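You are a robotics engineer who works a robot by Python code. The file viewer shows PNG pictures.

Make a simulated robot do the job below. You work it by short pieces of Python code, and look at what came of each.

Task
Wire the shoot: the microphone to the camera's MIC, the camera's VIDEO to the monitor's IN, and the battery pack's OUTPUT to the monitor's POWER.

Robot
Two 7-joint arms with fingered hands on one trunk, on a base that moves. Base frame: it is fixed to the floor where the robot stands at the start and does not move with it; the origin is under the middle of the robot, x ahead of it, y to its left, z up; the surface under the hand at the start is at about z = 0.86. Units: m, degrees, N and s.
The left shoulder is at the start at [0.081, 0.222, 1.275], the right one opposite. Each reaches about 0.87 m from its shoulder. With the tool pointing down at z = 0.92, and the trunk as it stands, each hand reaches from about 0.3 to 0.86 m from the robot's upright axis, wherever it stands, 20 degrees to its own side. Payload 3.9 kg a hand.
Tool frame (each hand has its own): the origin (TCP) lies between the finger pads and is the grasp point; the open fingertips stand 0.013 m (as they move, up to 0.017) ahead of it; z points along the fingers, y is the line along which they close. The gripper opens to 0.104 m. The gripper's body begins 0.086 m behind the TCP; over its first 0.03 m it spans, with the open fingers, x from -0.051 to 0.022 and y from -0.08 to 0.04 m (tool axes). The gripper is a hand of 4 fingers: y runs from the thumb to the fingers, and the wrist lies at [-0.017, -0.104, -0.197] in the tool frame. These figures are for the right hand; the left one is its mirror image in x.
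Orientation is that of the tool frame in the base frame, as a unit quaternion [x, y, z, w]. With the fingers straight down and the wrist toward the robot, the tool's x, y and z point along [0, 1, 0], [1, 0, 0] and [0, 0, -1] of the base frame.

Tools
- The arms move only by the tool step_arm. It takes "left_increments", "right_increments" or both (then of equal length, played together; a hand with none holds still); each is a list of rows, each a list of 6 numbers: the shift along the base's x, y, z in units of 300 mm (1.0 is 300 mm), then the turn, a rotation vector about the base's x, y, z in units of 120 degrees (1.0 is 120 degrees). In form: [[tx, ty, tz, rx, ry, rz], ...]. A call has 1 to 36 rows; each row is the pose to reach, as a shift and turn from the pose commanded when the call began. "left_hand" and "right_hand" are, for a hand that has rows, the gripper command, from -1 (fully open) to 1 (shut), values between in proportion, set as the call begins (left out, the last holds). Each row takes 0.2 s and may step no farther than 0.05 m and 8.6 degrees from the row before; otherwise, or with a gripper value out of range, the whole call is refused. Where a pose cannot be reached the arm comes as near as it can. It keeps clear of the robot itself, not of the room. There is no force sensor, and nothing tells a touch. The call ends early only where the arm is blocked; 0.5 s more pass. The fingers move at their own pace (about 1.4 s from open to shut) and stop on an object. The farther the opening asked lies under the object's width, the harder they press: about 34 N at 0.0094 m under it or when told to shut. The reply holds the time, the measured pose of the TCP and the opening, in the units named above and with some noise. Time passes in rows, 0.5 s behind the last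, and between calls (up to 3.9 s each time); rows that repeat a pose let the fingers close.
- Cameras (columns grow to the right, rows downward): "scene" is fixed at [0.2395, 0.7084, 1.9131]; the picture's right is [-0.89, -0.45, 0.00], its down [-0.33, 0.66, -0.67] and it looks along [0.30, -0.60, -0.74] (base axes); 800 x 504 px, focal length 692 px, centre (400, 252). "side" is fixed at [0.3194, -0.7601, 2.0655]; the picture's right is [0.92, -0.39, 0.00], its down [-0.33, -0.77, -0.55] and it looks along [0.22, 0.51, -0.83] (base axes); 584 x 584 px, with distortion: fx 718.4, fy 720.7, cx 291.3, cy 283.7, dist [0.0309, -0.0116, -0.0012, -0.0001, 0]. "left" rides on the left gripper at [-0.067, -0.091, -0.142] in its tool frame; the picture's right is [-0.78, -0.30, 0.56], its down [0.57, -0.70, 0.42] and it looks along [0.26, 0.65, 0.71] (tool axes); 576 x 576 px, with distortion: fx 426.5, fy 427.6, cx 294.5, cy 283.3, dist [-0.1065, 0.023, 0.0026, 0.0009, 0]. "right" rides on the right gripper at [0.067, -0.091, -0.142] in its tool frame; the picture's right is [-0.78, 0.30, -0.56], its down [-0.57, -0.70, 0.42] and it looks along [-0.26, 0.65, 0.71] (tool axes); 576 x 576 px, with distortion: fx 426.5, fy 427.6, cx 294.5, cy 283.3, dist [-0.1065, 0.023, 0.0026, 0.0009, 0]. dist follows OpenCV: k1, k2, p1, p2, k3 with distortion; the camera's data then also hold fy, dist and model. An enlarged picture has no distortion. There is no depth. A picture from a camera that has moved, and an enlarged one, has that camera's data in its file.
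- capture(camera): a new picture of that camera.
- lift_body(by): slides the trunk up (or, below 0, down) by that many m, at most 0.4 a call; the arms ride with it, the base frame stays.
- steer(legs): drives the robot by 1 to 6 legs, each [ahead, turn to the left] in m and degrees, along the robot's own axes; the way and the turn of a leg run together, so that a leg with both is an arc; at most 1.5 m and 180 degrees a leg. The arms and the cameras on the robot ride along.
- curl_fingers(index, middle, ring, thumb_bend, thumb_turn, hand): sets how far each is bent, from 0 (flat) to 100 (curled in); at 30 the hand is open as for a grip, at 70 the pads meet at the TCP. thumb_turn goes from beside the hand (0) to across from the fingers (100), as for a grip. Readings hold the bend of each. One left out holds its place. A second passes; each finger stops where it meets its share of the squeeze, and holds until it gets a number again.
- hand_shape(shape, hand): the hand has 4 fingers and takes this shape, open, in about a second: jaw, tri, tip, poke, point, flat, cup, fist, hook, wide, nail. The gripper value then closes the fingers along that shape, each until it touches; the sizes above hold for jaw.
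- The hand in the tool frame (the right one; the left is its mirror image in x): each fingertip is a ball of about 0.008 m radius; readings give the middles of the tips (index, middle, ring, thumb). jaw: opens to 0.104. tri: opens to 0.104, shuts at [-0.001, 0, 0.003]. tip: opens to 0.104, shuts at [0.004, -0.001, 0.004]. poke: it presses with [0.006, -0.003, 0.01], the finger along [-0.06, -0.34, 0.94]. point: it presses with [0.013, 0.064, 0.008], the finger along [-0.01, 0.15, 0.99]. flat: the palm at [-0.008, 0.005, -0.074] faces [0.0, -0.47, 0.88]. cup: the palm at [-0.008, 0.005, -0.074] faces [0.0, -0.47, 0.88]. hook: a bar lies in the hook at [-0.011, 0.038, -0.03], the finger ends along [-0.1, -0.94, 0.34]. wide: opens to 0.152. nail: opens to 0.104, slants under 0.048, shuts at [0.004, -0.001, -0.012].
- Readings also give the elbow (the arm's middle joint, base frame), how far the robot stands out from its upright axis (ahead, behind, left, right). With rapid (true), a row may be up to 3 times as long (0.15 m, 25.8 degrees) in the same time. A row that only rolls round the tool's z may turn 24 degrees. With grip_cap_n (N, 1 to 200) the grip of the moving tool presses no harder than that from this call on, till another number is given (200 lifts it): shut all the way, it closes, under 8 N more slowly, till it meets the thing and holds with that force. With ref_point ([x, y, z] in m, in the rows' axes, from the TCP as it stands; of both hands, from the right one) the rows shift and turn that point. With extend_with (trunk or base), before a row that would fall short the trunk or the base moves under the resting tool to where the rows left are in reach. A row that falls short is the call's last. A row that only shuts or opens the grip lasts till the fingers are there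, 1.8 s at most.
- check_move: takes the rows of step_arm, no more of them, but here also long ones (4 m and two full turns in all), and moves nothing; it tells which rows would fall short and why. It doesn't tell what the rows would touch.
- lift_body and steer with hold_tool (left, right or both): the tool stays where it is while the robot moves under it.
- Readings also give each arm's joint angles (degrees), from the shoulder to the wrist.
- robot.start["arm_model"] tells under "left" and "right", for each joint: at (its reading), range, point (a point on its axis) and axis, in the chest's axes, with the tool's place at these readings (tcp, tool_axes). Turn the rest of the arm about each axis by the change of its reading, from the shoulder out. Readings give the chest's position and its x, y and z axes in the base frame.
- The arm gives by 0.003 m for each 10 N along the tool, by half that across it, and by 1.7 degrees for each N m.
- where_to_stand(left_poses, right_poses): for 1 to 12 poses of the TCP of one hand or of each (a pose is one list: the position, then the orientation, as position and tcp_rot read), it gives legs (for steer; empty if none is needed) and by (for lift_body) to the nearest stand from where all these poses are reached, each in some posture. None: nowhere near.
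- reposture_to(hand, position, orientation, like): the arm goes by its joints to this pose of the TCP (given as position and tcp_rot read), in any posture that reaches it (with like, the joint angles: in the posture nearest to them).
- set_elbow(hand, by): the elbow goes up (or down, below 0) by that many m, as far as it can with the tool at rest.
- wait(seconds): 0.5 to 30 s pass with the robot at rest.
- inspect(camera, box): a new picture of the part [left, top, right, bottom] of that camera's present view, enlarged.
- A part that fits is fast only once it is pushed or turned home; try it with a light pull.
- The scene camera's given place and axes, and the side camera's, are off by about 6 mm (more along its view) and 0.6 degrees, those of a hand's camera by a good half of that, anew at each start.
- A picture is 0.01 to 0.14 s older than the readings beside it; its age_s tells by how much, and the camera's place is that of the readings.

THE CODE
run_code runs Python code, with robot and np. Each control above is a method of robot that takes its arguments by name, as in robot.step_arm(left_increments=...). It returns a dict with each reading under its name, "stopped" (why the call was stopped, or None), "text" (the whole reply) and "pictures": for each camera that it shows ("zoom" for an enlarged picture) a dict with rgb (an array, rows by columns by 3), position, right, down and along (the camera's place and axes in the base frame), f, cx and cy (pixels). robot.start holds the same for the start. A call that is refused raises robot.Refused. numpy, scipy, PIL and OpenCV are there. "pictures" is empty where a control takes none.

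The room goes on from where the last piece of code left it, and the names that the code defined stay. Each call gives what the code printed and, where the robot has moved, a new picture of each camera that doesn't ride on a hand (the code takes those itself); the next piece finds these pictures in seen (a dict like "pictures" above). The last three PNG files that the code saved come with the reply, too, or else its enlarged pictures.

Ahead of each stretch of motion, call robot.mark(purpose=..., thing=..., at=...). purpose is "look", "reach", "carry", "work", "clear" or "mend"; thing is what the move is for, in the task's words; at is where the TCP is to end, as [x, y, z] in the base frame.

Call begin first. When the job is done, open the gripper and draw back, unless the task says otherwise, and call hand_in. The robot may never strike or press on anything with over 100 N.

Request:
begin()

```text
The code runs in /workdir/runs/start0.
time_s: 0.0
left_position: [0.5154, 0.2717, 1.2274]
left_tcp_rot: [0.707, 0.707, 0.0, -0.001]
left_opening: 0.1036
left_shape: jaw
left_bend: [30.0, 30.0, 30.0, 30.0, 98.0]
left_fingertips: [[-0.0125, 0.0593, 0.003], [0.0107, 0.0602, 0.0041], [0.0351, 0.06, 0.0006], [0.0002, -0.06, 0.0014]]
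left_joint angles: [32.6, 65.9, -1.9, 131.0, 64.0, -102.0, 46.5]
left_elbow: [0.2076, 0.4744, 1.2013]
right_position: [0.5811, -0.2105, 1.1474]
right_tcp_rot: [0.707, 0.707, 0.001, 0.0]
right_opening: 0.1036
right_shape: jaw
right_bend: [30.0, 30.0, 30.0, 30.0, 98.0]
right_fingertips: [[0.0125, 0.059, 0.003], [-0.0113, 0.06, 0.0038], [-0.0356, 0.0591, 0.0005], [0.0004, -0.0595, 0.0008]]
right_joint angles: [76.7, 85.4, -71.3, 126.0, 65.4, -65.5, 66.5]
right_elbow: [0.2216, -0.4697, 1.3462]
trunk travel left (down, up): [-0.725, 0.215]
robot x, y, heading: [-0.001, -0.0002, 0.2]
stands out: [0.658, 0.235, 0.552, 0.544]
chest position: [-0.0008, -0.0005, 1.2723]
chest axes: [[1.0, 0.0, -0.0002], [0.0, 1.0, 0.0], [0.0002, 0.0, 1.0]]
at 0 s; pictures: scene, side
```

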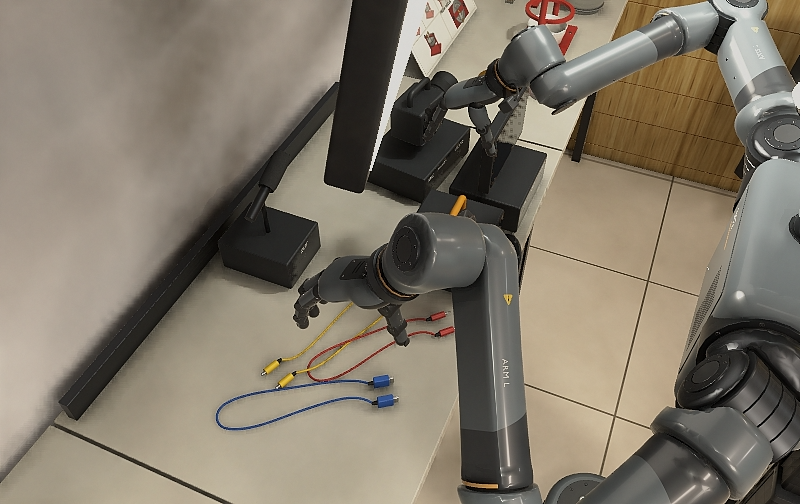

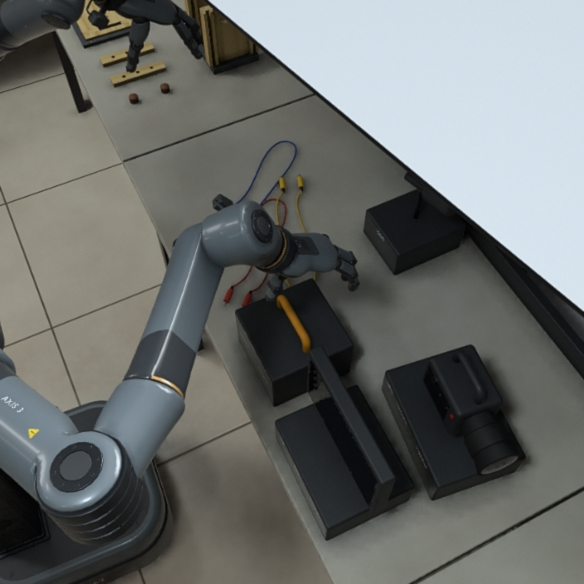

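```python
import numpy as np, cv2
from PIL import Image
print(robot.start.keys())
print(robot.start['arm_model'])
for k,v in robot.start['pictures'].items():
    print(k,{a:b for a,b in v.items() if a!='rgb'})
L=robot.capture(camera='left'); R=robot.capture(camera='right')
print(L['text']); print(L.keys())
for n,r in (('left',L),('right',R)):
    p=r['pictures'][n]
    print({a:b for a,b in p.items() if a!='rgb'})
    Image.fromarray(p['rgb']).save(f'{n}0.png')
```

```text
dict_keys(['stopped', 'text', 'time_s', 'left_position', 'left_tcp_rot', 'left_opening', 'left_shape', 'left_bend', 'left_fingertips', 'left_joint angles', 'left_elbow', 'right_position', 'right_tcp_rot', 'right_opening', 'right_shape', 'right_bend', 'right_fingertips', 'right_joint angles', 'right_elbow', 'trunk travel left (down, up)', 'robot x, y, heading', 'stands out', 'chest position', 'chest axes', 'pictures', 'arm_model'])
{'left': {'at': [32.62, 65.94, -1.91, 130.98, 63.97, -101.96, 46.52], 'range': [[-66.0, 170.0], [-23.0, 147.0], [-147.0, 147.0], [2.0, 144.0], [-164.0, 164.0], [-115.0, 115.0], [-172.0, 172.0]], 'point': [[0.0698, 0.1535, 0.0001], [0.0809, 0.2221, 0.0032], [0.1117, 0.2986, -0.0236], [0.2091, 0.472, -0.0714], [0.2788, 0.4111, -0.0066], [0.4101, 0.2889, 0.1526], [0.4432, 0.2889, 0.1087]], 'axis': [[0.0001, -0.9553, -0.2955], [0.8421, -0.1593, 0.5152], [-0.3555, -0.8824, 0.3083], [0.3772, -0.4372, -0.8165], [-0.4125, 0.71, -0.5707], [-0.5796, -0.6879, -0.4368], [-0.602, 0.0002, 0.7985]], 'slides': [False, False, False, False, False, False, False], 'tcp': [0.5146, 0.272, -0.0439], 'tool_axes': [[0.0003, 1.0, 0.0], [1.0, -0.0003, 0.0002], [0.0002, 0.0, -1.0]]}, 'right': {'at': [76.7, 85.44, -71.3, 125.97, 65.35, -65.47, 66.49], 'range': [[-66.0, 170.0], [-23.0, 147.0], [-147.0, 147.0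], [2.0, 144.0], [-164.0, 164.0], [-115.0, 115.0], [-172.0, 172.0]], 'point': [[0.0698, -0.1536, 0.0001], [0.0898, -0.2184, 0.0152], [0.121, -0.2976, 0.0319], [0.2217, -0.4713, 0.0711], [0.3057, -0.396, 0.0635], [0.4761, -0.2274, 0.0714], [0.5092, -0.2274, 0.0274]], 'axis': [[-0.0001, -0.9553, 0.2955], [-0.2299, -0.2876, -0.9298], [0.3606, -0.9125, 0.1931], [-0.072, 0.1792, 0.9812], [0.5408, 0.8336, -0.1125], [0.7317, -0.4002, 0.5518], [0.602, -0.0003, -0.7985]], 'slides': [False, False, False, False, False, False, False], 'tcp': [0.5806, -0.2106, -0.1252], 'tool_axes': [[0.0013, 1.0, 0.0006], [1.0, -0.0013, 0.0003], [0.0003, 0.0006, -1.0]]}}
scene {'position': array([0.2395, 0.7084, 1.9131]), 'right': array([-0.8936, -0.4489,  0.    ]), 'down': array([-0.3316,  0.6601, -0.674 ]), 'along': array([ 0.3025, -0.6023, -0.7387]), 'f': 692.4, 'cx': 400.0, 'cy': 252.0, 'age_s': 0.047}
right {'position': array([ 0.4901, -0.1431,  1.2899]), 'right': array([ 0.2955, -0.7771,  0.5557]), 'down': array([-0.7029, -0.5707, -0.4245]), 'along': array([ 0.647 , -0.2651, -0.7149]), 'f': 426.5, 'cx': 294.5, 'cy': 283.3, 'fy': 427.6, 'dist': array([-0.1065,  0.023 ,  0.0026,  0.0009,  0.    ]), 'model': 'radial', 'age_s': 0.044}
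left {'position': array([0.4249, 0.2037, 1.3713]), 'right': array([-0.2959, -0.7757, -0.5575]), 'down': array([-0.7013,  0.5726, -0.4246]), 'along': array([ 0.6486,  0.2653, -0.7134]), 'f': 426.5, 'cx': 294.5, 'cy': 283.3, 'fy': 427.6, 'dist': array([-0.1065,  0.023 ,  0.0026,  0.0009,  0.    ]), 'model': 'radial', 'age_s': 0.02}
side {'position': array([ 0.3194, -0.7601,  2.0655]), 'right': array([ 0.9189, -0.3945,  0.    ]), 'down': array([-0.3292, -0.7669, -0.551 ]), 'along': array([ 0.2173,  0.5063, -0.8345]), 'f': 718.4, 'cx': 291.3, 'cy': 283.7, 'fy': 720.7, 'dist': array([ 0.0309, -0.0116, -0.0012, -0.0001,  0.    ]), 'model': 'radial', 'age_s': 0.04}
taken
dict_keys(['stopped', 'text', 'taken', 'pictures'])
{'position': array([0.4249, 0.2037, 1.3713]), 'right': array([-0.2959, -0.7757, -0.5575]), 'down': array([-0.7013,  0.5726, -0.4246]), 'along': array([ 0.6486,  0.2653, -0.7134]), 'f': 426.5, 'cx': 294.5, 'cy': 283.3, 'fy': 427.6, 'dist': array([-0.1065,  0.023 ,  0.0026,  0.0009,  0.    ]), 'model': 'radial', 'age_s': 0.02}
{'position': array([ 0.4901, -0.1431,  1.2899]), 'right': array([ 0.2955, -0.7771,  0.5557]), 'down': array([-0.7029, -0.5707, -0.4245]), 'along': array([ 0.647 , -0.2651, -0.7149]), 'f': 426.5, 'cx': 294.5, 'cy': 283.3, 'fy': 427.6, 'dist': array([-0.1065,  0.023 ,  0.0026,  0.0009,  0.    ]), 'model': 'radial', 'age_s': 0.044}
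at 0 s; pictures: left0.png, right0.png
```

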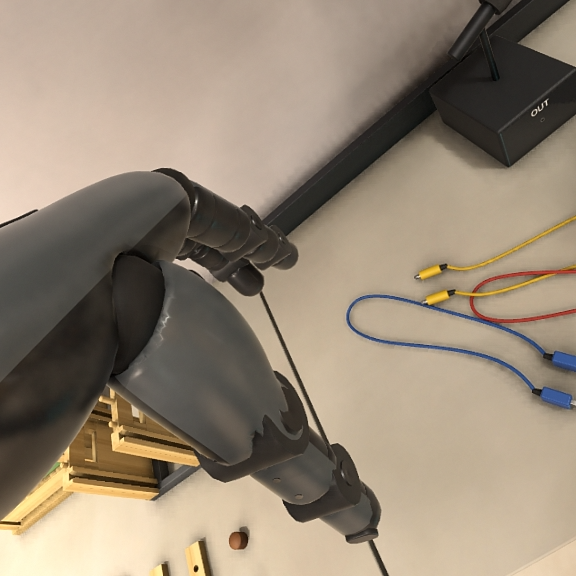

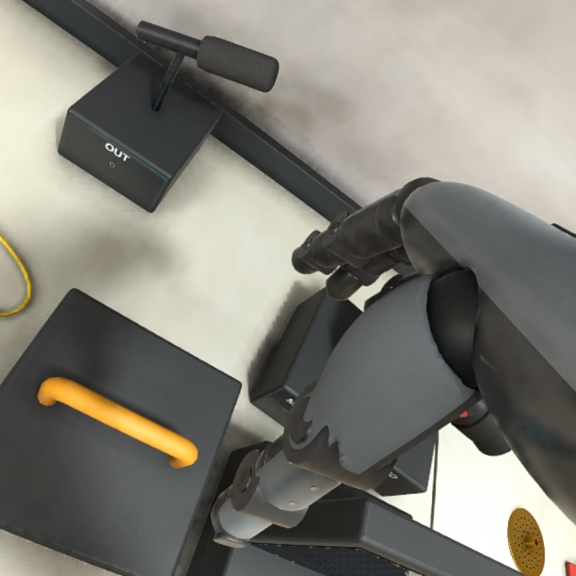

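```python
def insp(cam,box,name=None):
    r=robot.inspect(camera=cam,box=box)
    p=r['pictures']['zoom']
    if name: Image.fromarray(p['rgb']).save(name)
    return p
z1=insp('scene',[200,270,470,440],'a.png')
z2=insp('scene',[350,60,560,260],'b.png')
z3=insp('side',[220,270,540,560],'c.png')
print(z1['rgb'].shape,{a:b for a,b in z1.items() if a!='rgb'})
```

```text
(504, 800, 3) {'position': array([0.2395, 0.7084, 1.9131]), 'right': array([-0.8936, -0.4489,  0.    ]), 'down': array([-0.3316,  0.6601, -0.674 ]), 'along': array([ 0.3025, -0.6023, -0.7387]), 'f': 2051.4, 'cx': 592.6, 'cy': -53.2, 'age_s': 0.047}
at 0 s; pictures: a.png, b.png, c.png
```

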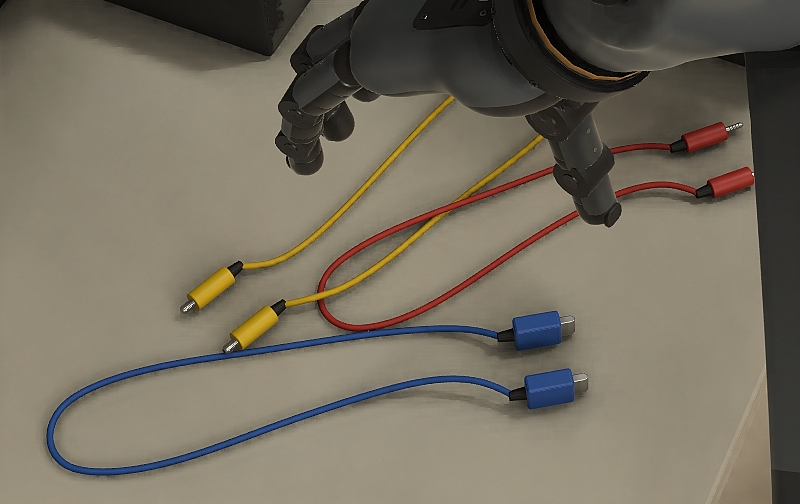

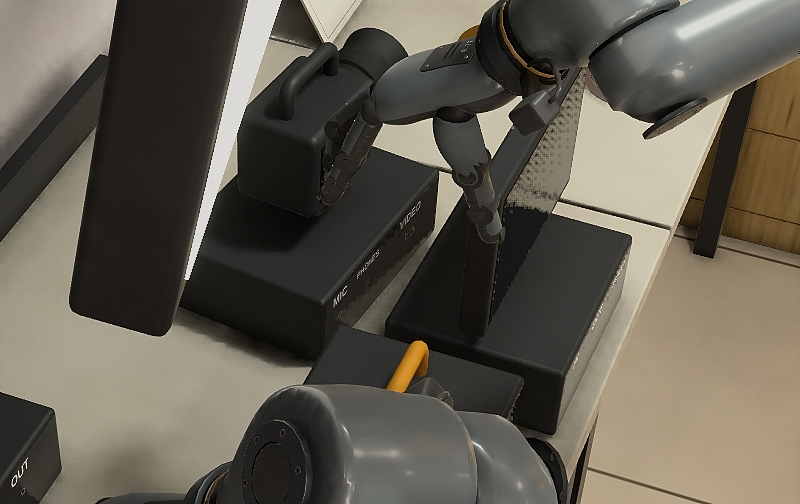

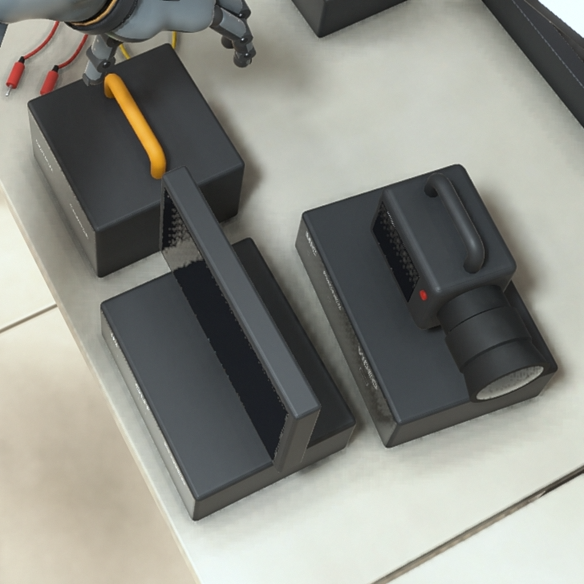

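```python
def ray(p,u,v):
    f=p['f']; fy=p.get('fy',f)
    if 'dist' in p and p['dist'] is not None:
        K=np.array([[f,0,p['cx']],[0,fy,p['cy']],[0,0,1]])
        xy=cv2.undistortPoints(np.array([[[u,v]]],float),K,np.array(p['dist'],float))[0,0]
    else: xy=np.array([(u-p['cx'])/f,(v-p['cy'])/fy])
    d=p['along']+xy[0]*p['right']+xy[1]*p['down']
    return np.array(p['position'],float),d/np.linalg.norm(d)
def onz(p,u,v,z):
    o,d=ray(p,u,v); return o+d*(z-o[2])/d[2]
def onplane(p,u,v,p0,n):
    o,d=ray(p,u,v); n=np.array(n); return o+d*((np.array(p0)-o)@n)/(d@n)
def tri(*obs):
    A=np.zeros((3,3));b=np.zeros(3);rs=[]
    for p,u,v in obs:
        o,d=ray(p,u,v);M=np.eye(3)-np.outer(d,d);A+=M;b+=M@o;rs.append((o,M))
    X=np.linalg.solve(A,b)
    return X,[round(float(np.linalg.norm(M@(X-o))),4) for o,M in rs]
def proj(p,X):
    X=np.array(X,float)-p['position']
    x=X@p['right']/(X@p['along']);y=X@p['down']/(X@p['along'])
    if 'dist' in p and p['dist'] is not None:
        k1,k2,p1,p2,k3=p['dist'];r2=x*x+y*y;s=1+k1*r2+k2*r2**2+k3*r2**3
        x,y=x*s+2*p1*x*y+p2*(r2+2*x*x),y*s+p1*(r2+2*y*y)+2*p2*x*y
    return np.array([p['cx']+p['f']*x,p['cy']+p.get('fy',p['f'])*y])
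np.set_printoptions(precision=4,suppress=True)
def bright(p,name,g=0.55):
    im=(255*(p['rgb']/255.)**g).astype(np.uint8); Image.fromarray(im).save(name)
z4=insp('scene',[400,120,490,210]); bright(z4,'a.png')
z5=insp('right',[70,110,170,210]); bright(z5,'b.png')
z6=insp('scene',[490,140,580,240]); bright(z6,'c.png')
```

```text
at 0 s; pictures: a.png, b.png, c.png
```

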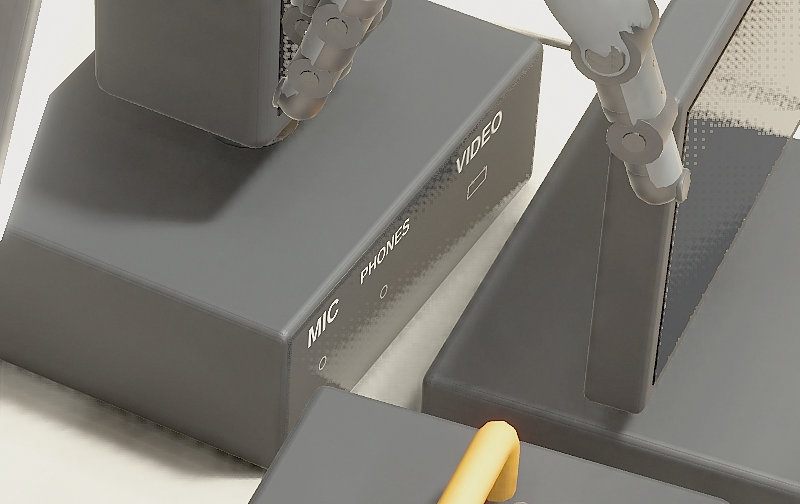

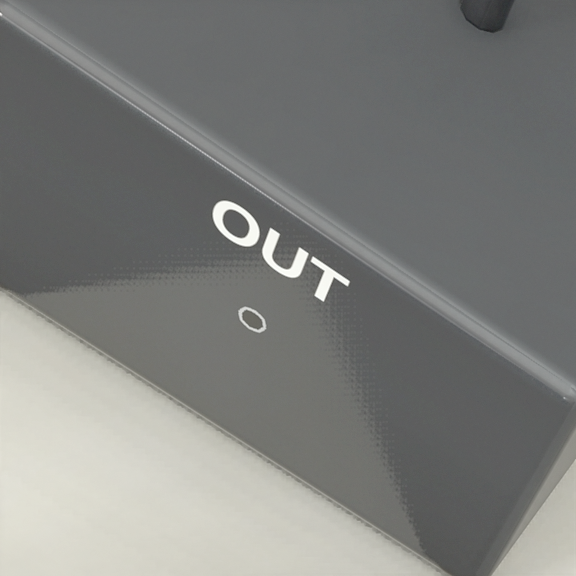

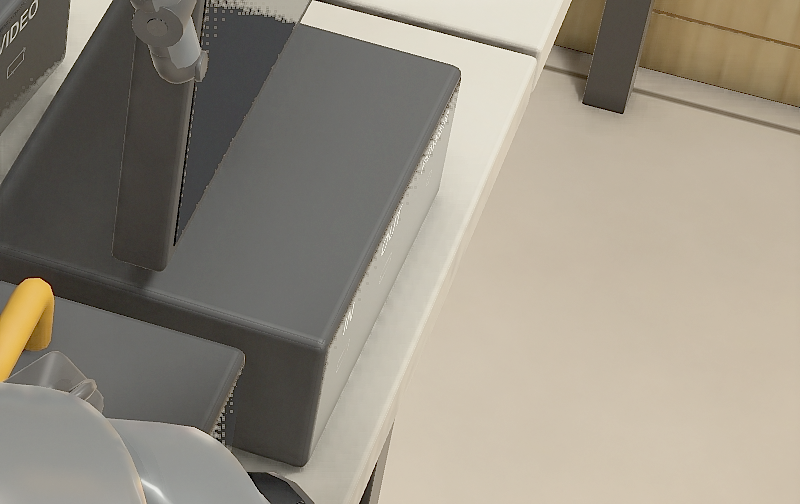

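```python
Lp=L['pictures']['left'];Rp=R['pictures']['right'];S0=robot.start['pictures']['scene'];D0=robot.start['pictures']['side']
print('cam -x+y',tri((z4,287,335),(z3,303,212)))
print('cam -x-y',tri((z4,543,38),(z3,400,420)))
print('mon -x+y',tri((z6,325,345),(z3,100,303)))
print('mon -x-y',tri((z6,460,66),(z3,197,497)))
print('mon +x+y',tri((z4,423,378),(z3,252,238)))
print('bat +x-y',tri((z4,320,388),(z3,243,165),(Rp,241,383)))
print('bat -x-y',tri((z6,245,352),(z3,97,228)))
print('bat +x+y',tri((Rp,75,289),(z3,168,42)))
print('mic hole',tri((z5,252,319),(Lp,542,120)))
print('mic foot -x+y',tri((Lp,509,167),(Rp,58,151),(S0,289,288)))
print('mic foot -x-y',tri((Rp,151,212),(D0,396,274)))
print('yellow1',tri((Lp,429,272),(z1,212,288),(D0,300,183)))
print('yellow2',tri((Lp,437,298),(z1,254,326),(D0,282,184)))
print('blue1',tri((Lp,563,361),(z1,537,331)))
print('blue2',tri((Lp,556,397),(z1,550,389)))
print('red1',tri((z3,49,82),(z1,704,137)))
print('red2',tri((z3,15,75),(z1,730,182)))
z7=insp('side',[200,130,360,320],'a.png')
z8=insp('left',[400,220,576,420],'b.png')
z9=insp('side',[260,380,400,560]); bright(z9,'c.png')
```

```text
cam -x+y (array([ 0.6922, -0.3043,  0.9289]), [0.0033, 0.0033])
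cam -x-y (array([ 0.6767, -0.5174,  0.9288]), [0.0037, 0.0037])
mon -x+y (array([ 0.4794, -0.3126,  0.9282]), [0.0018, 0.0018])
mon -x-y (array([ 0.4876, -0.5067,  0.9275]), [0.0022, 0.0022])
mon +x+y (array([ 0.6367, -0.3082,  0.9259]), [0.0026, 0.0026])
bat +x-y (array([ 0.6534, -0.2518,  0.9623]), [0.0032, 0.0019, 0.0027])
bat -x-y (array([ 0.4986, -0.2579,  0.9641]), [0.0031, 0.0031])
bat +x+y (array([ 0.6435, -0.0985,  0.9694]), [0.0014, 0.0014])
mic hole (array([ 0.8244, -0.0308,  0.9008]), [0.0007, 0.0007])
mic foot -x+y (array([0.8227, 0.0329, 0.8631]), [0.002, 0.0011, 0.0022])
mic foot -x-y (array([ 0.8369, -0.0913,  0.8581]), [0.0018, 0.0018])
yellow1 (array([0.7523, 0.2043, 0.8652]), [0.0023, 0.0037, 0.0017])
yellow2 (array([0.7138, 0.2158, 0.866 ]), [0.0006, 0.0026, 0.0023])
blue1 (array([0.562 , 0.1444, 0.8677]), [0.0026, 0.0026])
blue2 (array([0.5376, 0.1721, 0.8612]), [0.001, 0.001])
red1 (array([ 0.5342, -0.0317,  0.8647]), [0.0025, 0.0025])
red2 (array([ 0.5046, -0.0079,  0.8634]), [0.0018, 0.0018])
at 0 s; pictures: a.png, b.png, c.png
```

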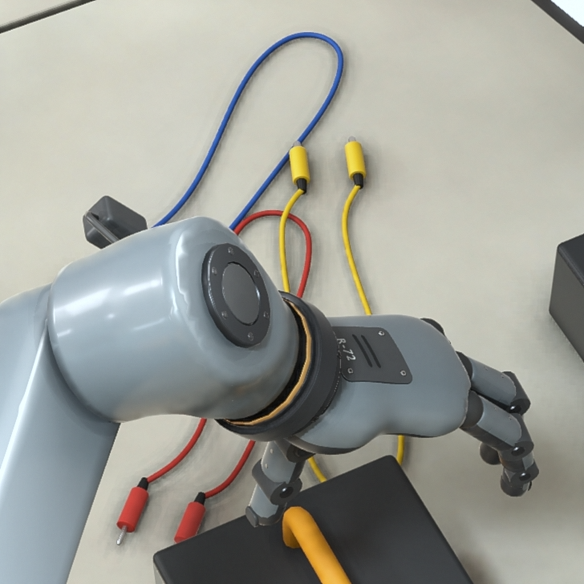

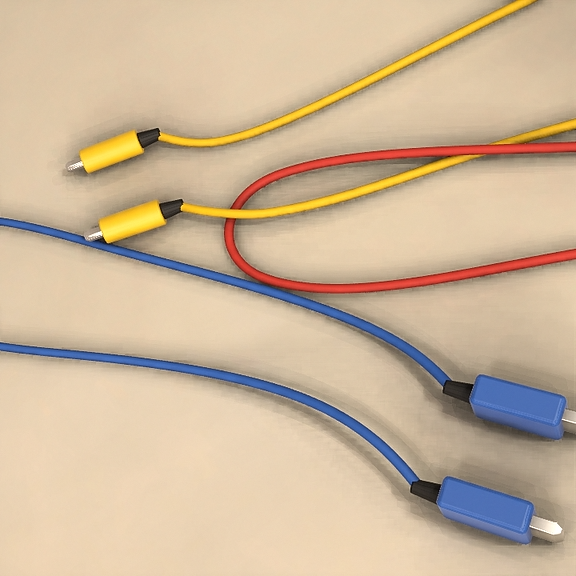

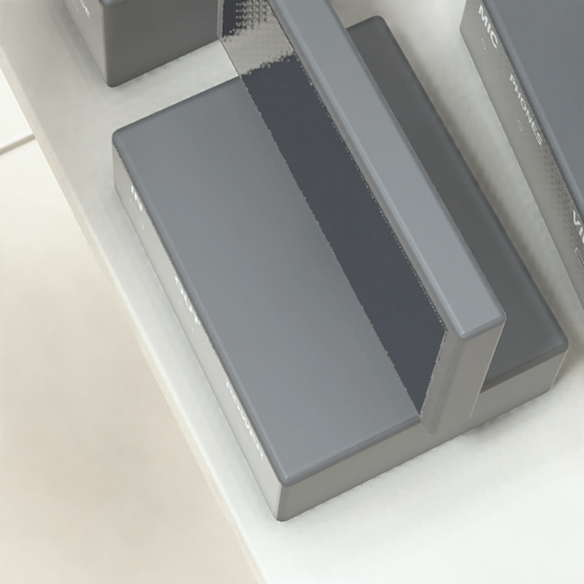

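```python
za=insp('scene',[340,290,473,374],'a.png')
zb=insp('scene',[340,350,473,434],'b.png')
zc=insp('scene',[220,330,353,414],'c.png')
print('table edge',onz(z6,533,57,0.86),onz(z6,365,450,0.86),onz(S0,415,500,0.86),onz(D0,123,160,0.86),onz(D0,330,580,0.86))
print('rail',onz(S0,75,420,0.86),onz(S0,215,258,0.86),onz(D0,580,372,0.86),onz(D0,470,235,0.86))
print('base',onz(D0,170,500,0.25),onz(D0,110,403,0.25),onz(D0,150,555,0.25))
bl=[(500,336),(440,328),(380,333),(300,344),(200,359),(120,377),(70,403),(50,435),(62,462),(100,472),(160,464),(240,438),(320,408),(400,386),(460,379),(490,385),(512,395)]
P=np.array([onz(z1,u,v,0.863) for u,v in bl]);print('blue len',np.linalg.norm(np.diff(P,axis=0),axis=1).sum());print(P[[0,3,7,12,-1]])
rd=[(672,147),(630,148),(560,168),(490,192),(420,218),(360,246),(330,270),(320,297),(335,322),(365,327),(420,310),(490,268),(560,223),(620,193),(660,184),(697,192)]
P=np.array([onz(z1,u,v,0.863) for u,v in rd]);print('red len',np.linalg.norm(np.diff(P,axis=0),axis=1).sum());print(P)
```

```text
table edge [ 0.4736 -0.6114  0.86  ] [ 0.4572 -0.3306  0.86  ] [0.4161 0.3048 0.86  ] [0.4154 0.428  0.86  ] [ 0.4692 -0.5658  0.86  ]
rail [0.9882 0.4383 0.86  ] [1.001  0.0342 0.86  ] [ 1.0475 -0.4195  0.86  ] [ 1.0263 -0.0646  0.86  ]
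base [ 0.254  -0.1369  0.25  ] [0.1851 0.1793 0.25  ] [ 0.1692 -0.2441  0.25  ]
blue len 0.5618357951889742
[[0.5787 0.1549 0.863 ]
 [0.6814 0.2125 0.863 ]
 [0.7767 0.3271 0.863 ]
 [0.6485 0.2434 0.863 ]
 [0.5538 0.1864 0.863 ]]
red len 0.5229325016858167
[[ 0.547  -0.0164  0.863 ]
 [ 0.5705 -0.0037  0.863 ]
 [ 0.6031  0.0302  0.863 ]
 [ 0.6337  0.0663  0.863 ]
 [ 0.663   0.103   0.863 ]
 [ 0.6855  0.1374  0.863 ]
 [ 0.6927  0.1605  0.863 ]
 [ 0.688   0.1796  0.863 ]
 [ 0.6708  0.1904  0.863 ]
 [ 0.6531  0.1854  0.863 ]
 [ 0.6299  0.1605  0.863 ]
 [ 0.6068  0.1157  0.863 ]
 [ 0.5839  0.0674  0.863 ]
 [ 0.5608  0.0305  0.863 ]
 [ 0.5414  0.0131  0.863 ]
 [ 0.5181  0.0082  0.863 ]]
at 0 s; pictures: a.png, b.png, c.png
```

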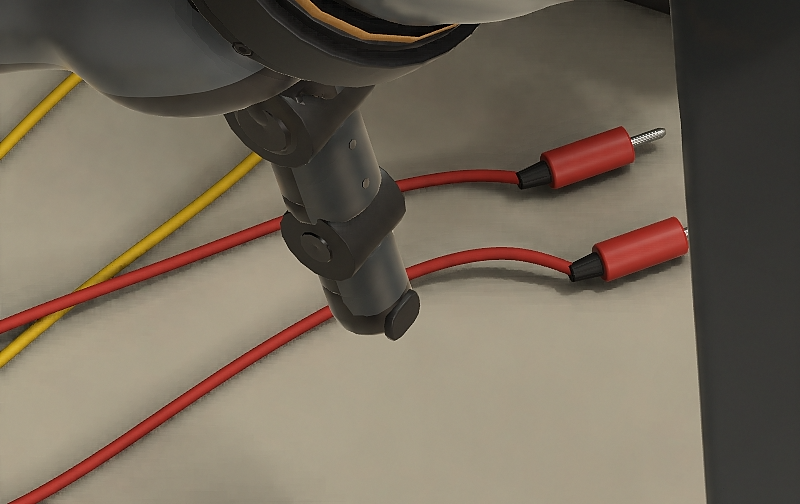

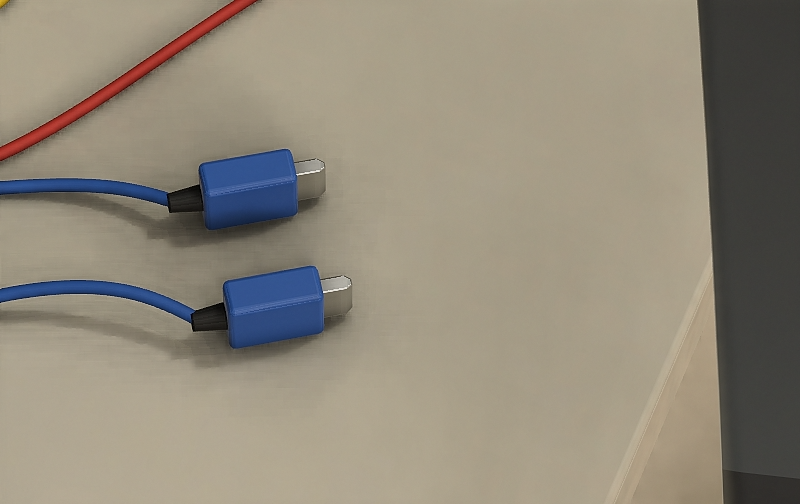

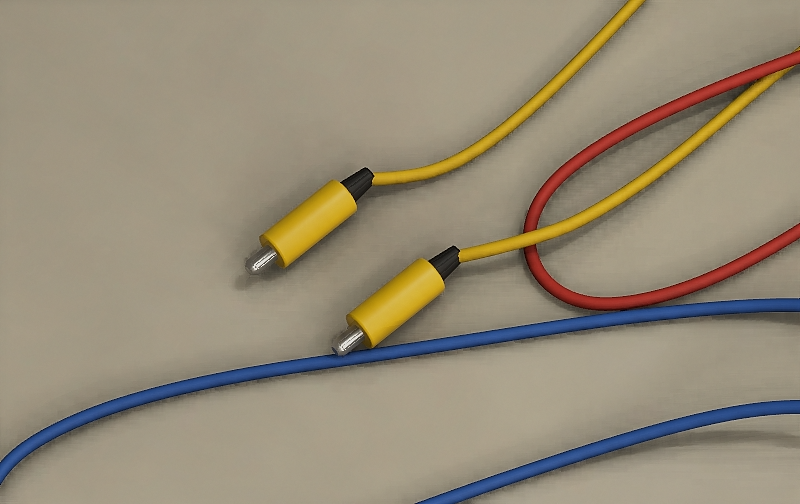

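```python
zd=insp('left',[480,325,576,421],'a.png')
ze=insp('scene',[430,137,470,163]); bright(ze,'b.png')
zf=insp('scene',[362,370,412,412],'c.png')
for nm,a,b,z in [('blue1',(168,203),(326,180),0.87),('blue2',(192,322),(352,297),0.87)]:
    A=onz(zb,*a,z);B=onz(zb,*b,z);print(nm,A,B,np.linalg.norm(B-A),np.degrees(np.arctan2(*(B-A)[1::-1])))
for nm,a,b,z in [('red1',(519,180),(665,133),0.866),('red2',(571,272),(686,234),0.866)]:
    A=onz(za,*a,z);B=onz(za,*b,z);print(nm,A,B,np.linalg.norm(B-A),np.degrees(np.arctan2(*(B-A)[1::-1])))
for nm,a,b,z in [('y1',(370,176),(250,272),0.866),('y2',(457,254),(335,351),0.866)]:
    A=onz(zc,*a,z);B=onz(zc,*b,z);print(nm,A,B,np.linalg.norm(B-A),np.degrees(np.arctan2(*(B-A)[1::-1])))
```

```text
blue1 [0.5774 0.1601 0.87  ] [0.54   0.1327 0.87  ] 0.04636080056653286 -143.74780961724352
blue2 [0.5528 0.1912 0.87  ] [0.5159 0.1637 0.87  ] 0.04602170037704397 -143.28267340851426
red1 [ 0.5464 -0.013   0.866 ] [ 0.5131 -0.0504  0.866 ] 0.05015373360879767 -131.73063904273633
red2 [0.5172 0.0116 0.866 ] [ 0.4914 -0.0174  0.866 ] 0.038865105149119235 -131.64620612907456
y1 [0.7412 0.1829 0.866 ] [0.7543 0.2269 0.866 ] 0.045832631807026215 73.4830695291695
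y2 [0.7033 0.1944 0.866 ] [0.7172 0.238  0.866 ] 0.045782633300182306 72.38982544006204
at 0 s; pictures: a.png, b.png, c.png
```

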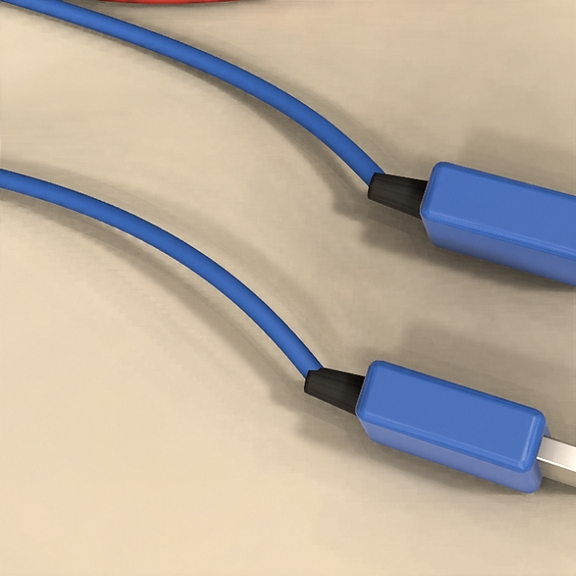

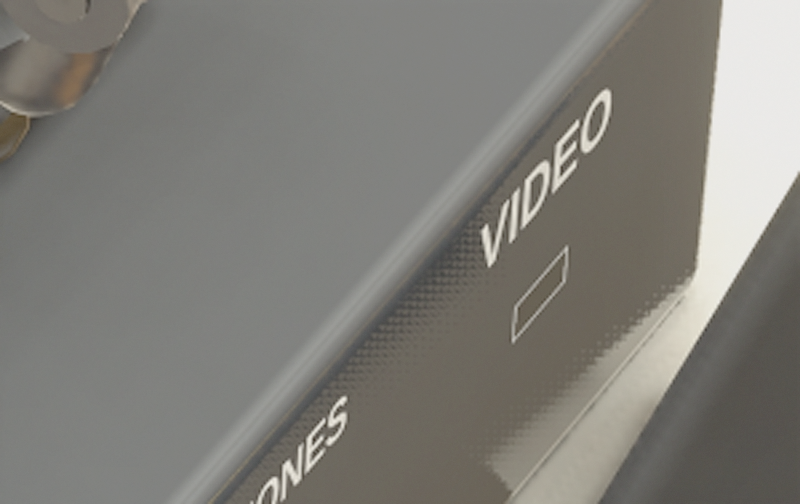

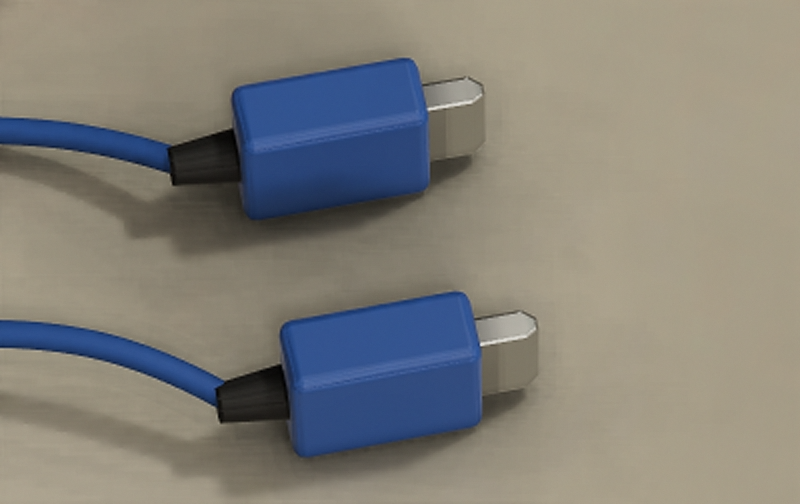

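```python
from scipy.spatial.transform import Rotation as Rot, Slerp
from scipy.optimize import least_squares
AM=robot.start['arm_model']
def fk(h,q,full=False):
    m=AM[h];Rm=np.eye(3);t=np.zeros(3);pts=[]
    for i in range(7):
        a=np.array(m['axis'][i]);a/=np.linalg.norm(a);p=np.array(m['point'][i])
        pts.append(Rm@p+t)
        Ri=Rot.from_rotvec(a*np.radians(q[i]-m['at'][i])).as_matrix()
        t=Rm@(p-Ri@p)+t;Rm=Rm@Ri
    P=Rm@np.array(m['tcp'])+t;Rt=Rm@np.array(m['tool_axes']).T
    return (P,Rt,np.array(pts)) if full else (P,Rt)
def Rz(a): return Rot.from_euler('z',a,degrees=True).as_matrix()
def tochest(P,Rt,base):
    x,y,hd,zc=base;B=Rz(hd);return B.T@(np.array(P)-[x,y,zc]),B.T@Rt
def ik(h,P,Rt,base,q0,w=0.002):
    Pc,Rc=tochest(P,Rt,base);rg=np.array(AM[h]['range']);q0=np.clip(np.array(q0,float),rg[:,0]+2.1,rg[:,1]-2.1)
    def f(q):
        p,r=fk(h,q);return np.r_[(p-Pc),0.2*Rot.from_matrix(r@Rc.T).as_rotvec(),w*np.radians(q-q0)]
    s=least_squares(f,q0,bounds=(rg[:,0]+2,rg[:,1]-2),x_scale=50)
    return s.x,np.linalg.norm(s.fun[:6])
def grip_R(h,az,tilt,roll=0):
    # plug tip points to azimuth az, on the index side; tool z leans forward by tilt
    a=np.array([np.cos(np.radians(az)),np.sin(np.radians(az)),0]);dn=np.array([0,0,-1.])
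    c,s=np.cos(np.radians(tilt)),np.sin(np.radians(tilt))
    z=c*dn+s*a;ix=c*a-s*dn
    x=ix if h=='right' else -ix
    Rt=np.c_[x,np.cross(z,x),z]
    return Rot.from_rotvec(a*np.radians(roll)).as_matrix()@Rt
rng=np.random.default_rng(0)
def allik(h,P,Rt,base,n=14):
    rg=np.array(AM[h]['range']);out=[]
    for k in range(n):
        q0=rng.uniform(rg[:,0],rg[:,1]);q0[:4]=np.array([50,50,-30,80])+rng.normal(0,25,4)
        q,e=ik(h,P,Rt,base,q0,w=1e-4)
        if e<0.002: out.append(q)
    return out
def margin(h,q):
    rg=np.array(AM[h]['range']);return np.minimum(q-rg[:,0],rg[:,1]-q).min()
import time;t0=time.time()
tests=[('red pick',[0.53,-0.03,0.866],-132),('mic',[0.80,-0.03,0.895],0),('MIC',[0.71,-0.335,0.895],-4),('blue pick',[0.535,0.177,0.87],-143),('IN',[0.455,-0.35,0.895],2),('VIDEO',[0.70,-0.47,0.895],-4),('yel pick',[0.71,0.215,0.866],72),('OUTPUT',[0.47,-0.18,0.895],2),('POWER',[0.46,-0.47,0.895],2)]
for h in ('left','right'):
  for nm,P,az in tests:
    s=allik(h,P,grip_R(h,az,30),(0.1,0,0,1.27),8)
    s.sort(key=lambda q:-margin(h,q))
    print(h,nm,len(s),[np.round(q).astype(int).tolist() for q in s[:2]])
print(time.time()-t0)
```

```text
left red pick 6 [[54, 54, -92, 114, 48, -18, 55], [30, 47, -64, 114, 56, -38, 31]]
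left mic 0 []
left MIC 0 []
left blue pick 5 [[33, 71, -68, 90, -46, 45, 125], [28, 69, -61, 89, -52, 48, 128]]
left IN 0 []
left VIDEO 0 []
left yel pick 0 []
left OUTPUT 1 [[80, -21, -101, 71, 70, -113, -146]]
left POWER 0 []
right red pick 7 [[75, 19, -109, 46, -41, 89, 80], [68, 19, -95, 44, -55, 94, 84]]
right mic 8 [[87, -2, -121, 23, -98, 74, -27], [88, -3, -127, 23, -91, 73, -27]]
right MIC 8 [[83, 58, -111, 86, -128, 71, -11], [13, 0, -2, 86, -42, -80, 111]]
right blue pick 0 []
right IN 4 [[-38, 23, -19, 133, -36, -77, 123], [-42, -21, -9, 131, -49, -56, 89]]
right VIDEO 8 [[11, 18, 1, 86, -23, -75, 109], [10, 25, -5, 87, -18, -77, 114]]
right yel pick 6 [[63, 3, -91, 60, 16, -52, 133], [59, 2, -85, 59, 12, -53, 128]]
right OUTPUT 8 [[-35, -4, -40, 121, -66, -83, 121], [-21, 15, -47, 123, -51, -100, 133]]
right POWER 5 [[-44, 55, -6, 129, -11, -68, 140], [-31, 103, -10, 128, -160, 64, -14]]
17.557503700256348
at 0 s; pictures: none, as the robot has not moved
```

```python
# panel's lower front edge: intersection of two planes
o1,d1=ray(D0,212,0);_,d2=ray(D0,584,304);n1=np.cross(d1,d2)
print('panel',onplane(S0,365,185,o1,n1),onplane(S0,420,40,o1,n1),onplane(S0,400,92,o1,n1))
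zg=insp('scene',[385,50,545,200]);bright(zg,'a.png')
zh=insp('side',[390,320,540,500]);bright(zh,'b.png')
zi=insp('right',[180,420,460,576]);bright(zi,'c.png')
```

```text
panel [0.4893 0.2852 1.4701] [0.5415 0.0557 1.488 ] [0.521  0.1479 1.4802]
at 0 s; pictures: a.png, b.png, c.png
```

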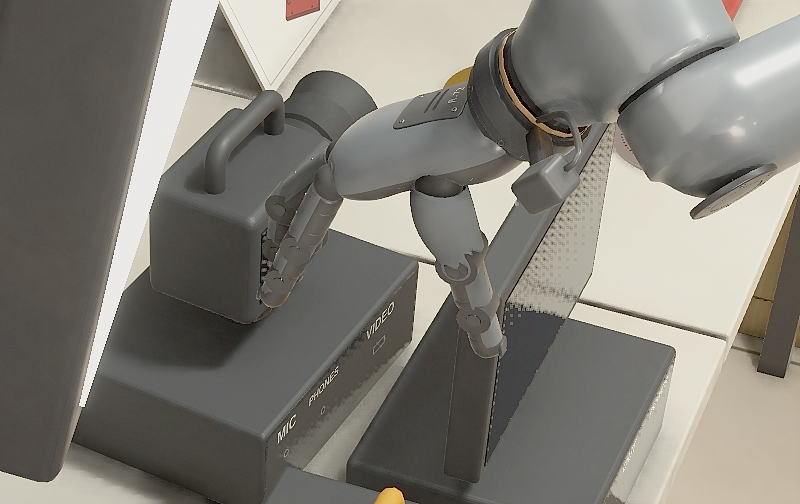

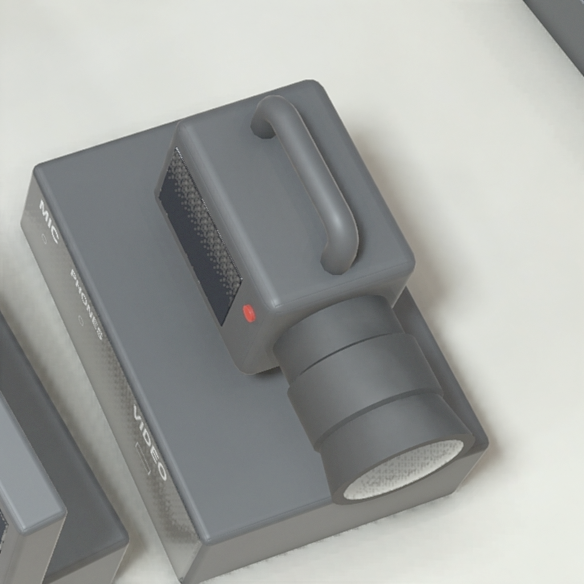

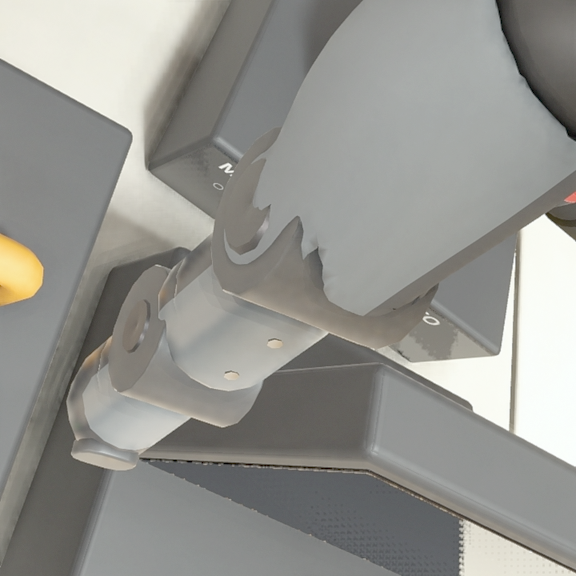

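```python
print('screen top front +y',tri((zi,372,455),(z3,166,173)))
print('screen top back +y',tri((zi,380,367),(z3,186,168)))
zt=tri((zi,372,455),(z3,166,173))[0][2]
print('screen top -y',onz(z3,297,419,zt),onz(z3,319,410,zt))
print('screen foot',onz(zg,445,472,0.928),onz(zg,482,481,0.928))
print('handle posts',tri((zg,215,186),(zh,265,124)),tri((zg,274,126),(zh,335,260)))
print('handle bar',tri((zg,222,146),(zh,284,113)),tri((zg,264,105),(zh,341,222)))
print('cam body top -x+y',tri((zg,252,218),(zh,182,124)))
print('cam body top +x+y',tri((zg,155,192),(zh,316,86)))
print('cam base',[onz(zh,u,v,0.929) for u,v in [(35,167),(206,543),(488,447)]])
print('MIC',tri((z4,322,363),(zh,44,240),(zi,218,186)))
print('PHONES',tri((z4,383,291),(zh,81,321)))
print('VIDEO',tri((z4,477,182),(zh,144,460)))
print('bat handle',tri((Rp,60,390),(z3,112,82)),tri((Rp,183,450),(z3,157,163),(z4,500,432)))
print('mic boom',tri((Rp,272,75),(S0,330,112)),tri((Rp,140,30),(S0,250,216),(Lp,455,55)))
print('mic base top',tri((Rp,68,110),(Lp,500,133),(S0,287,263)),tri((Rp,172,180),(D0,399,250),(S0,318,222)))
```

```text
screen top front +y (array([ 0.5465, -0.2989,  1.106 ]), [0.003, 0.003])
screen top back +y (array([ 0.5664, -0.2992,  1.1024]), [0.0012, 0.0012])
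screen top -y [ 0.5547 -0.5241  1.106 ] [ 0.5728 -0.5245  1.106 ]
screen foot [ 0.5744 -0.3245  0.928 ] [ 0.5507 -0.3272  0.928 ]
handle posts (array([ 0.7649, -0.3775,  1.0498]), [0.0035, 0.0035]) (array([ 0.759 , -0.4524,  1.0498]), [0.003, 0.003])
handle bar (array([ 0.7646, -0.3855,  1.0748]), [0.0039, 0.0039]) (array([ 0.7625, -0.4433,  1.0701]), [0.0032, 0.0032])
cam body top -x+y (array([ 0.73  , -0.3604,  1.0475]), [0.0023, 0.0023])
cam body top +x+y (array([ 0.8018, -0.3661,  1.0412]), [0.0042, 0.0042])
cam base [array([ 0.6952, -0.3048,  0.929 ]), array([ 0.6779, -0.5197,  0.929 ]), array([ 0.832 , -0.5329,  0.929 ])]
MIC (array([ 0.6883, -0.3338,  0.895 ]), [0.0038, 0.0025, 0.0032])
PHONES (array([ 0.6848, -0.3817,  0.8932]), [0.0026, 0.0026])
VIDEO (array([ 0.6788, -0.4619,  0.8922]), [0.0028, 0.0028])
bat handle (array([ 0.5676, -0.1348,  0.9957]), [0.0011, 0.0011]) (array([ 0.574 , -0.228 ,  0.9886]), [0.0019, 0.001, 0.0014])
mic boom (array([ 0.7956, -0.1336,  1.1503]), [0.0246, 0.0246]) (array([0.8951, 0.0196, 1.0161]), [0.0008, 0.0012, 0.0019])
mic base top (array([0.8185, 0.0309, 0.9353]), [0.0002, 0.0009, 0.001]) (array([ 0.8291, -0.0915,  0.935 ]), [0.0046, 0.0083, 0.006])
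at 0 s; pictures: none, as the robot has not moved
```

```python
print('leg',onz(D0,201,347,0),onz(S0,576,160,0),onz(D0,85,110,0))
for z in (0.15,0.25,0.35): print(z,[np.round(onz(D0,u,v,z)[:2],3).tolist() for u,v in [(100,403),(130,420),(168,500),(160,545),(110,570)]])
zj=insp('side',[0,220,300,584],'a.png')
zk=insp('scene',[480,130,800,504],'b.png')
def tcp_for(h,plugc,az,tilt,roll=0):
    return np.array(plugc),grip_R(h,az,tilt,roll)
def quat(Rm): return Rot.from_matrix(Rm).as_quat()
poses=[]
for P,az,t,r in [([0.533,-0.028,0.868],-132,30,0),([0.795,-0.034,0.897],6,30,30),([0.883,-0.30,0.895],-88,30,0),([0.754,-0.30,0.895],-88,30,0),([0.56,0.147,0.868],-143,30,0)]:
    poses.append(list(P)+quat(grip_R('left',az,t,r)).tolist())
print(grip_R('left',0,30,30)@np.array([0.017,-0.104,-0.197]),grip_R('left',0,30,-30)@np.array([0.017,-0.104,-0.197]))
r=robot.where_to_stand(left_poses=poses);print(r['text'])
```

```text
leg [0.4901 0.3828 0.    ] [ 0.5914 -1.6614  0.    ] [0.4182 1.6009 0.    ]
0.15 [[0.151, 0.242], [0.216, 0.158], [0.246, -0.1], [0.192, -0.202], [0.058, -0.21]]
0.25 [[0.16, 0.19], [0.221, 0.11], [0.249, -0.135], [0.198, -0.231], [0.072, -0.239]]
0.35 [[0.169, 0.138], [0.227, 0.062], [0.253, -0.169], [0.205, -0.261], [0.085, -0.268]]
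[-0.1132 -0.1711  0.0884] [-0.1132 -0.009   0.1924]
legs: [[0.0, -36.9], [0.375, 0.0], [0.0, 36.9]]
by: 0.0
at 0 s; pictures: scene, side, a.png, b.png
```

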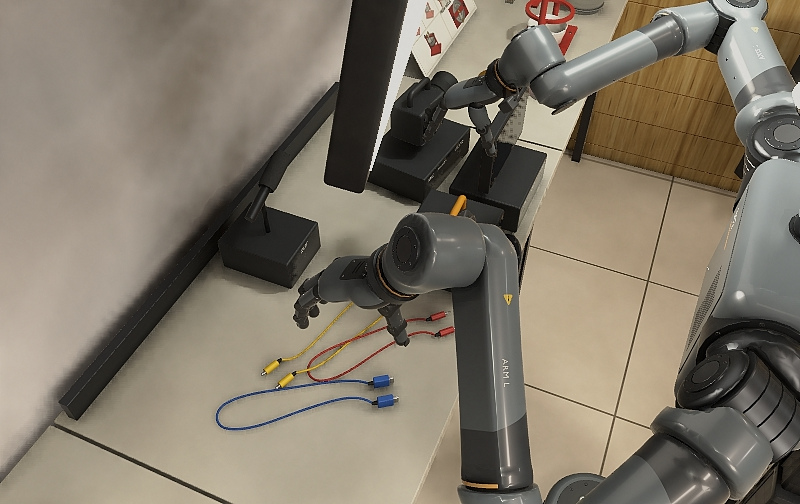

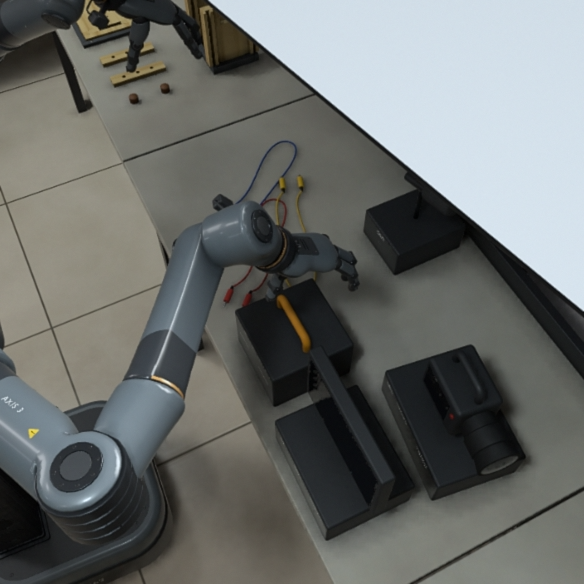

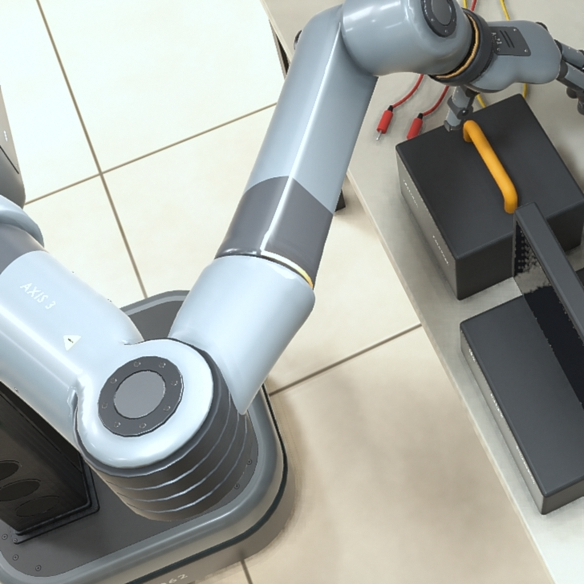

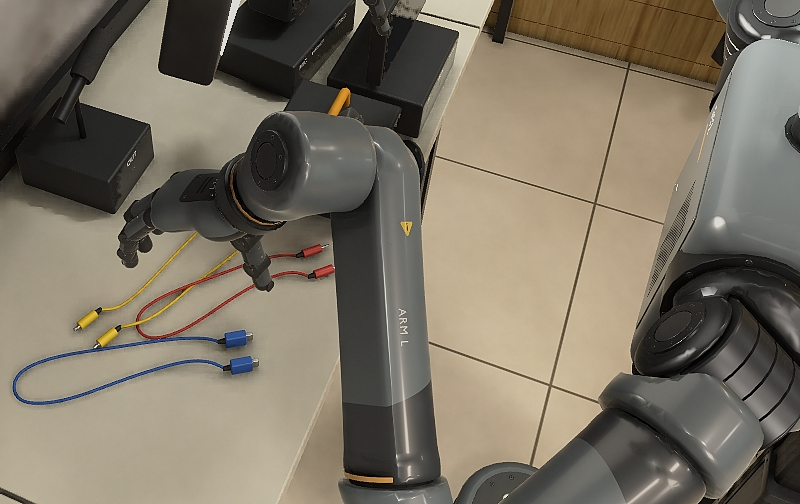

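```python
robot.mark(purpose='reach',thing='microphone cable plug',at=[0.533,-0.028,0.868])
r=robot.hand_shape(shape='tip',hand='left');print(r['text'])
zl=insp('scene',[270,230,430,360]);bright(zl,'a.png',0.7)
zm=insp('side',[60,0,230,110]);bright(zm,'b.png',0.7)
p=robot.capture(camera='left')['pictures']['left'];bright(p,'c.png',0.8)
```

```text
time_s: 0.9
left_position: [0.5153, 0.2717, 1.2275]
left_tcp_rot: [0.707, 0.707, 0.0, -0.001]
left_opening: 0.0984
left_shape: tip
left_bend: [32.0, 90.0, 92.0, 30.0, 98.0]
left_fingertips: [[-0.0114, 0.0581, 0.0024], [0.0112, -0.0036, -0.041], [0.0297, -0.0073, -0.0498], [0.0002, -0.06, 0.0014]]
left_joint angles: [32.6, 65.9, -1.9, 131.0, 64.0, -102.0, 46.5]
left_elbow: [0.2076, 0.4744, 1.2013]
right_position: [0.581, -0.2104, 1.1473]
right_tcp_rot: [0.707, 0.707, 0.001, 0.0]
right_opening: 0.1036
right_shape: jaw
right_bend: [30.0, 30.0, 30.0, 30.0, 98.0]
right_fingertips: [[0.0125, 0.059, 0.003], [-0.0113, 0.06, 0.0038], [-0.0356, 0.0591, 0.0005], [0.0004, -0.0595, 0.0008]]
right_joint angles: [76.7, 85.4, -71.3, 126.0, 65.4, -65.5, 66.5]
right_elbow: [0.2216, -0.4697, 1.3462]
trunk travel left (down, up): [-0.725, 0.215]
robot x, y, heading: [-0.001, -0.0002, 0.2]
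stands out: [0.658, 0.235, 0.552, 0.544]
chest position: [-0.0009, -0.0006, 1.2723]
chest axes: [[1.0, 0.0, -0.0001], [0.0, 1.0, 0.0], [0.0001, 0.0, 1.0]]
at 1 s; pictures: scene, side, a.png, b.png, c.png
```

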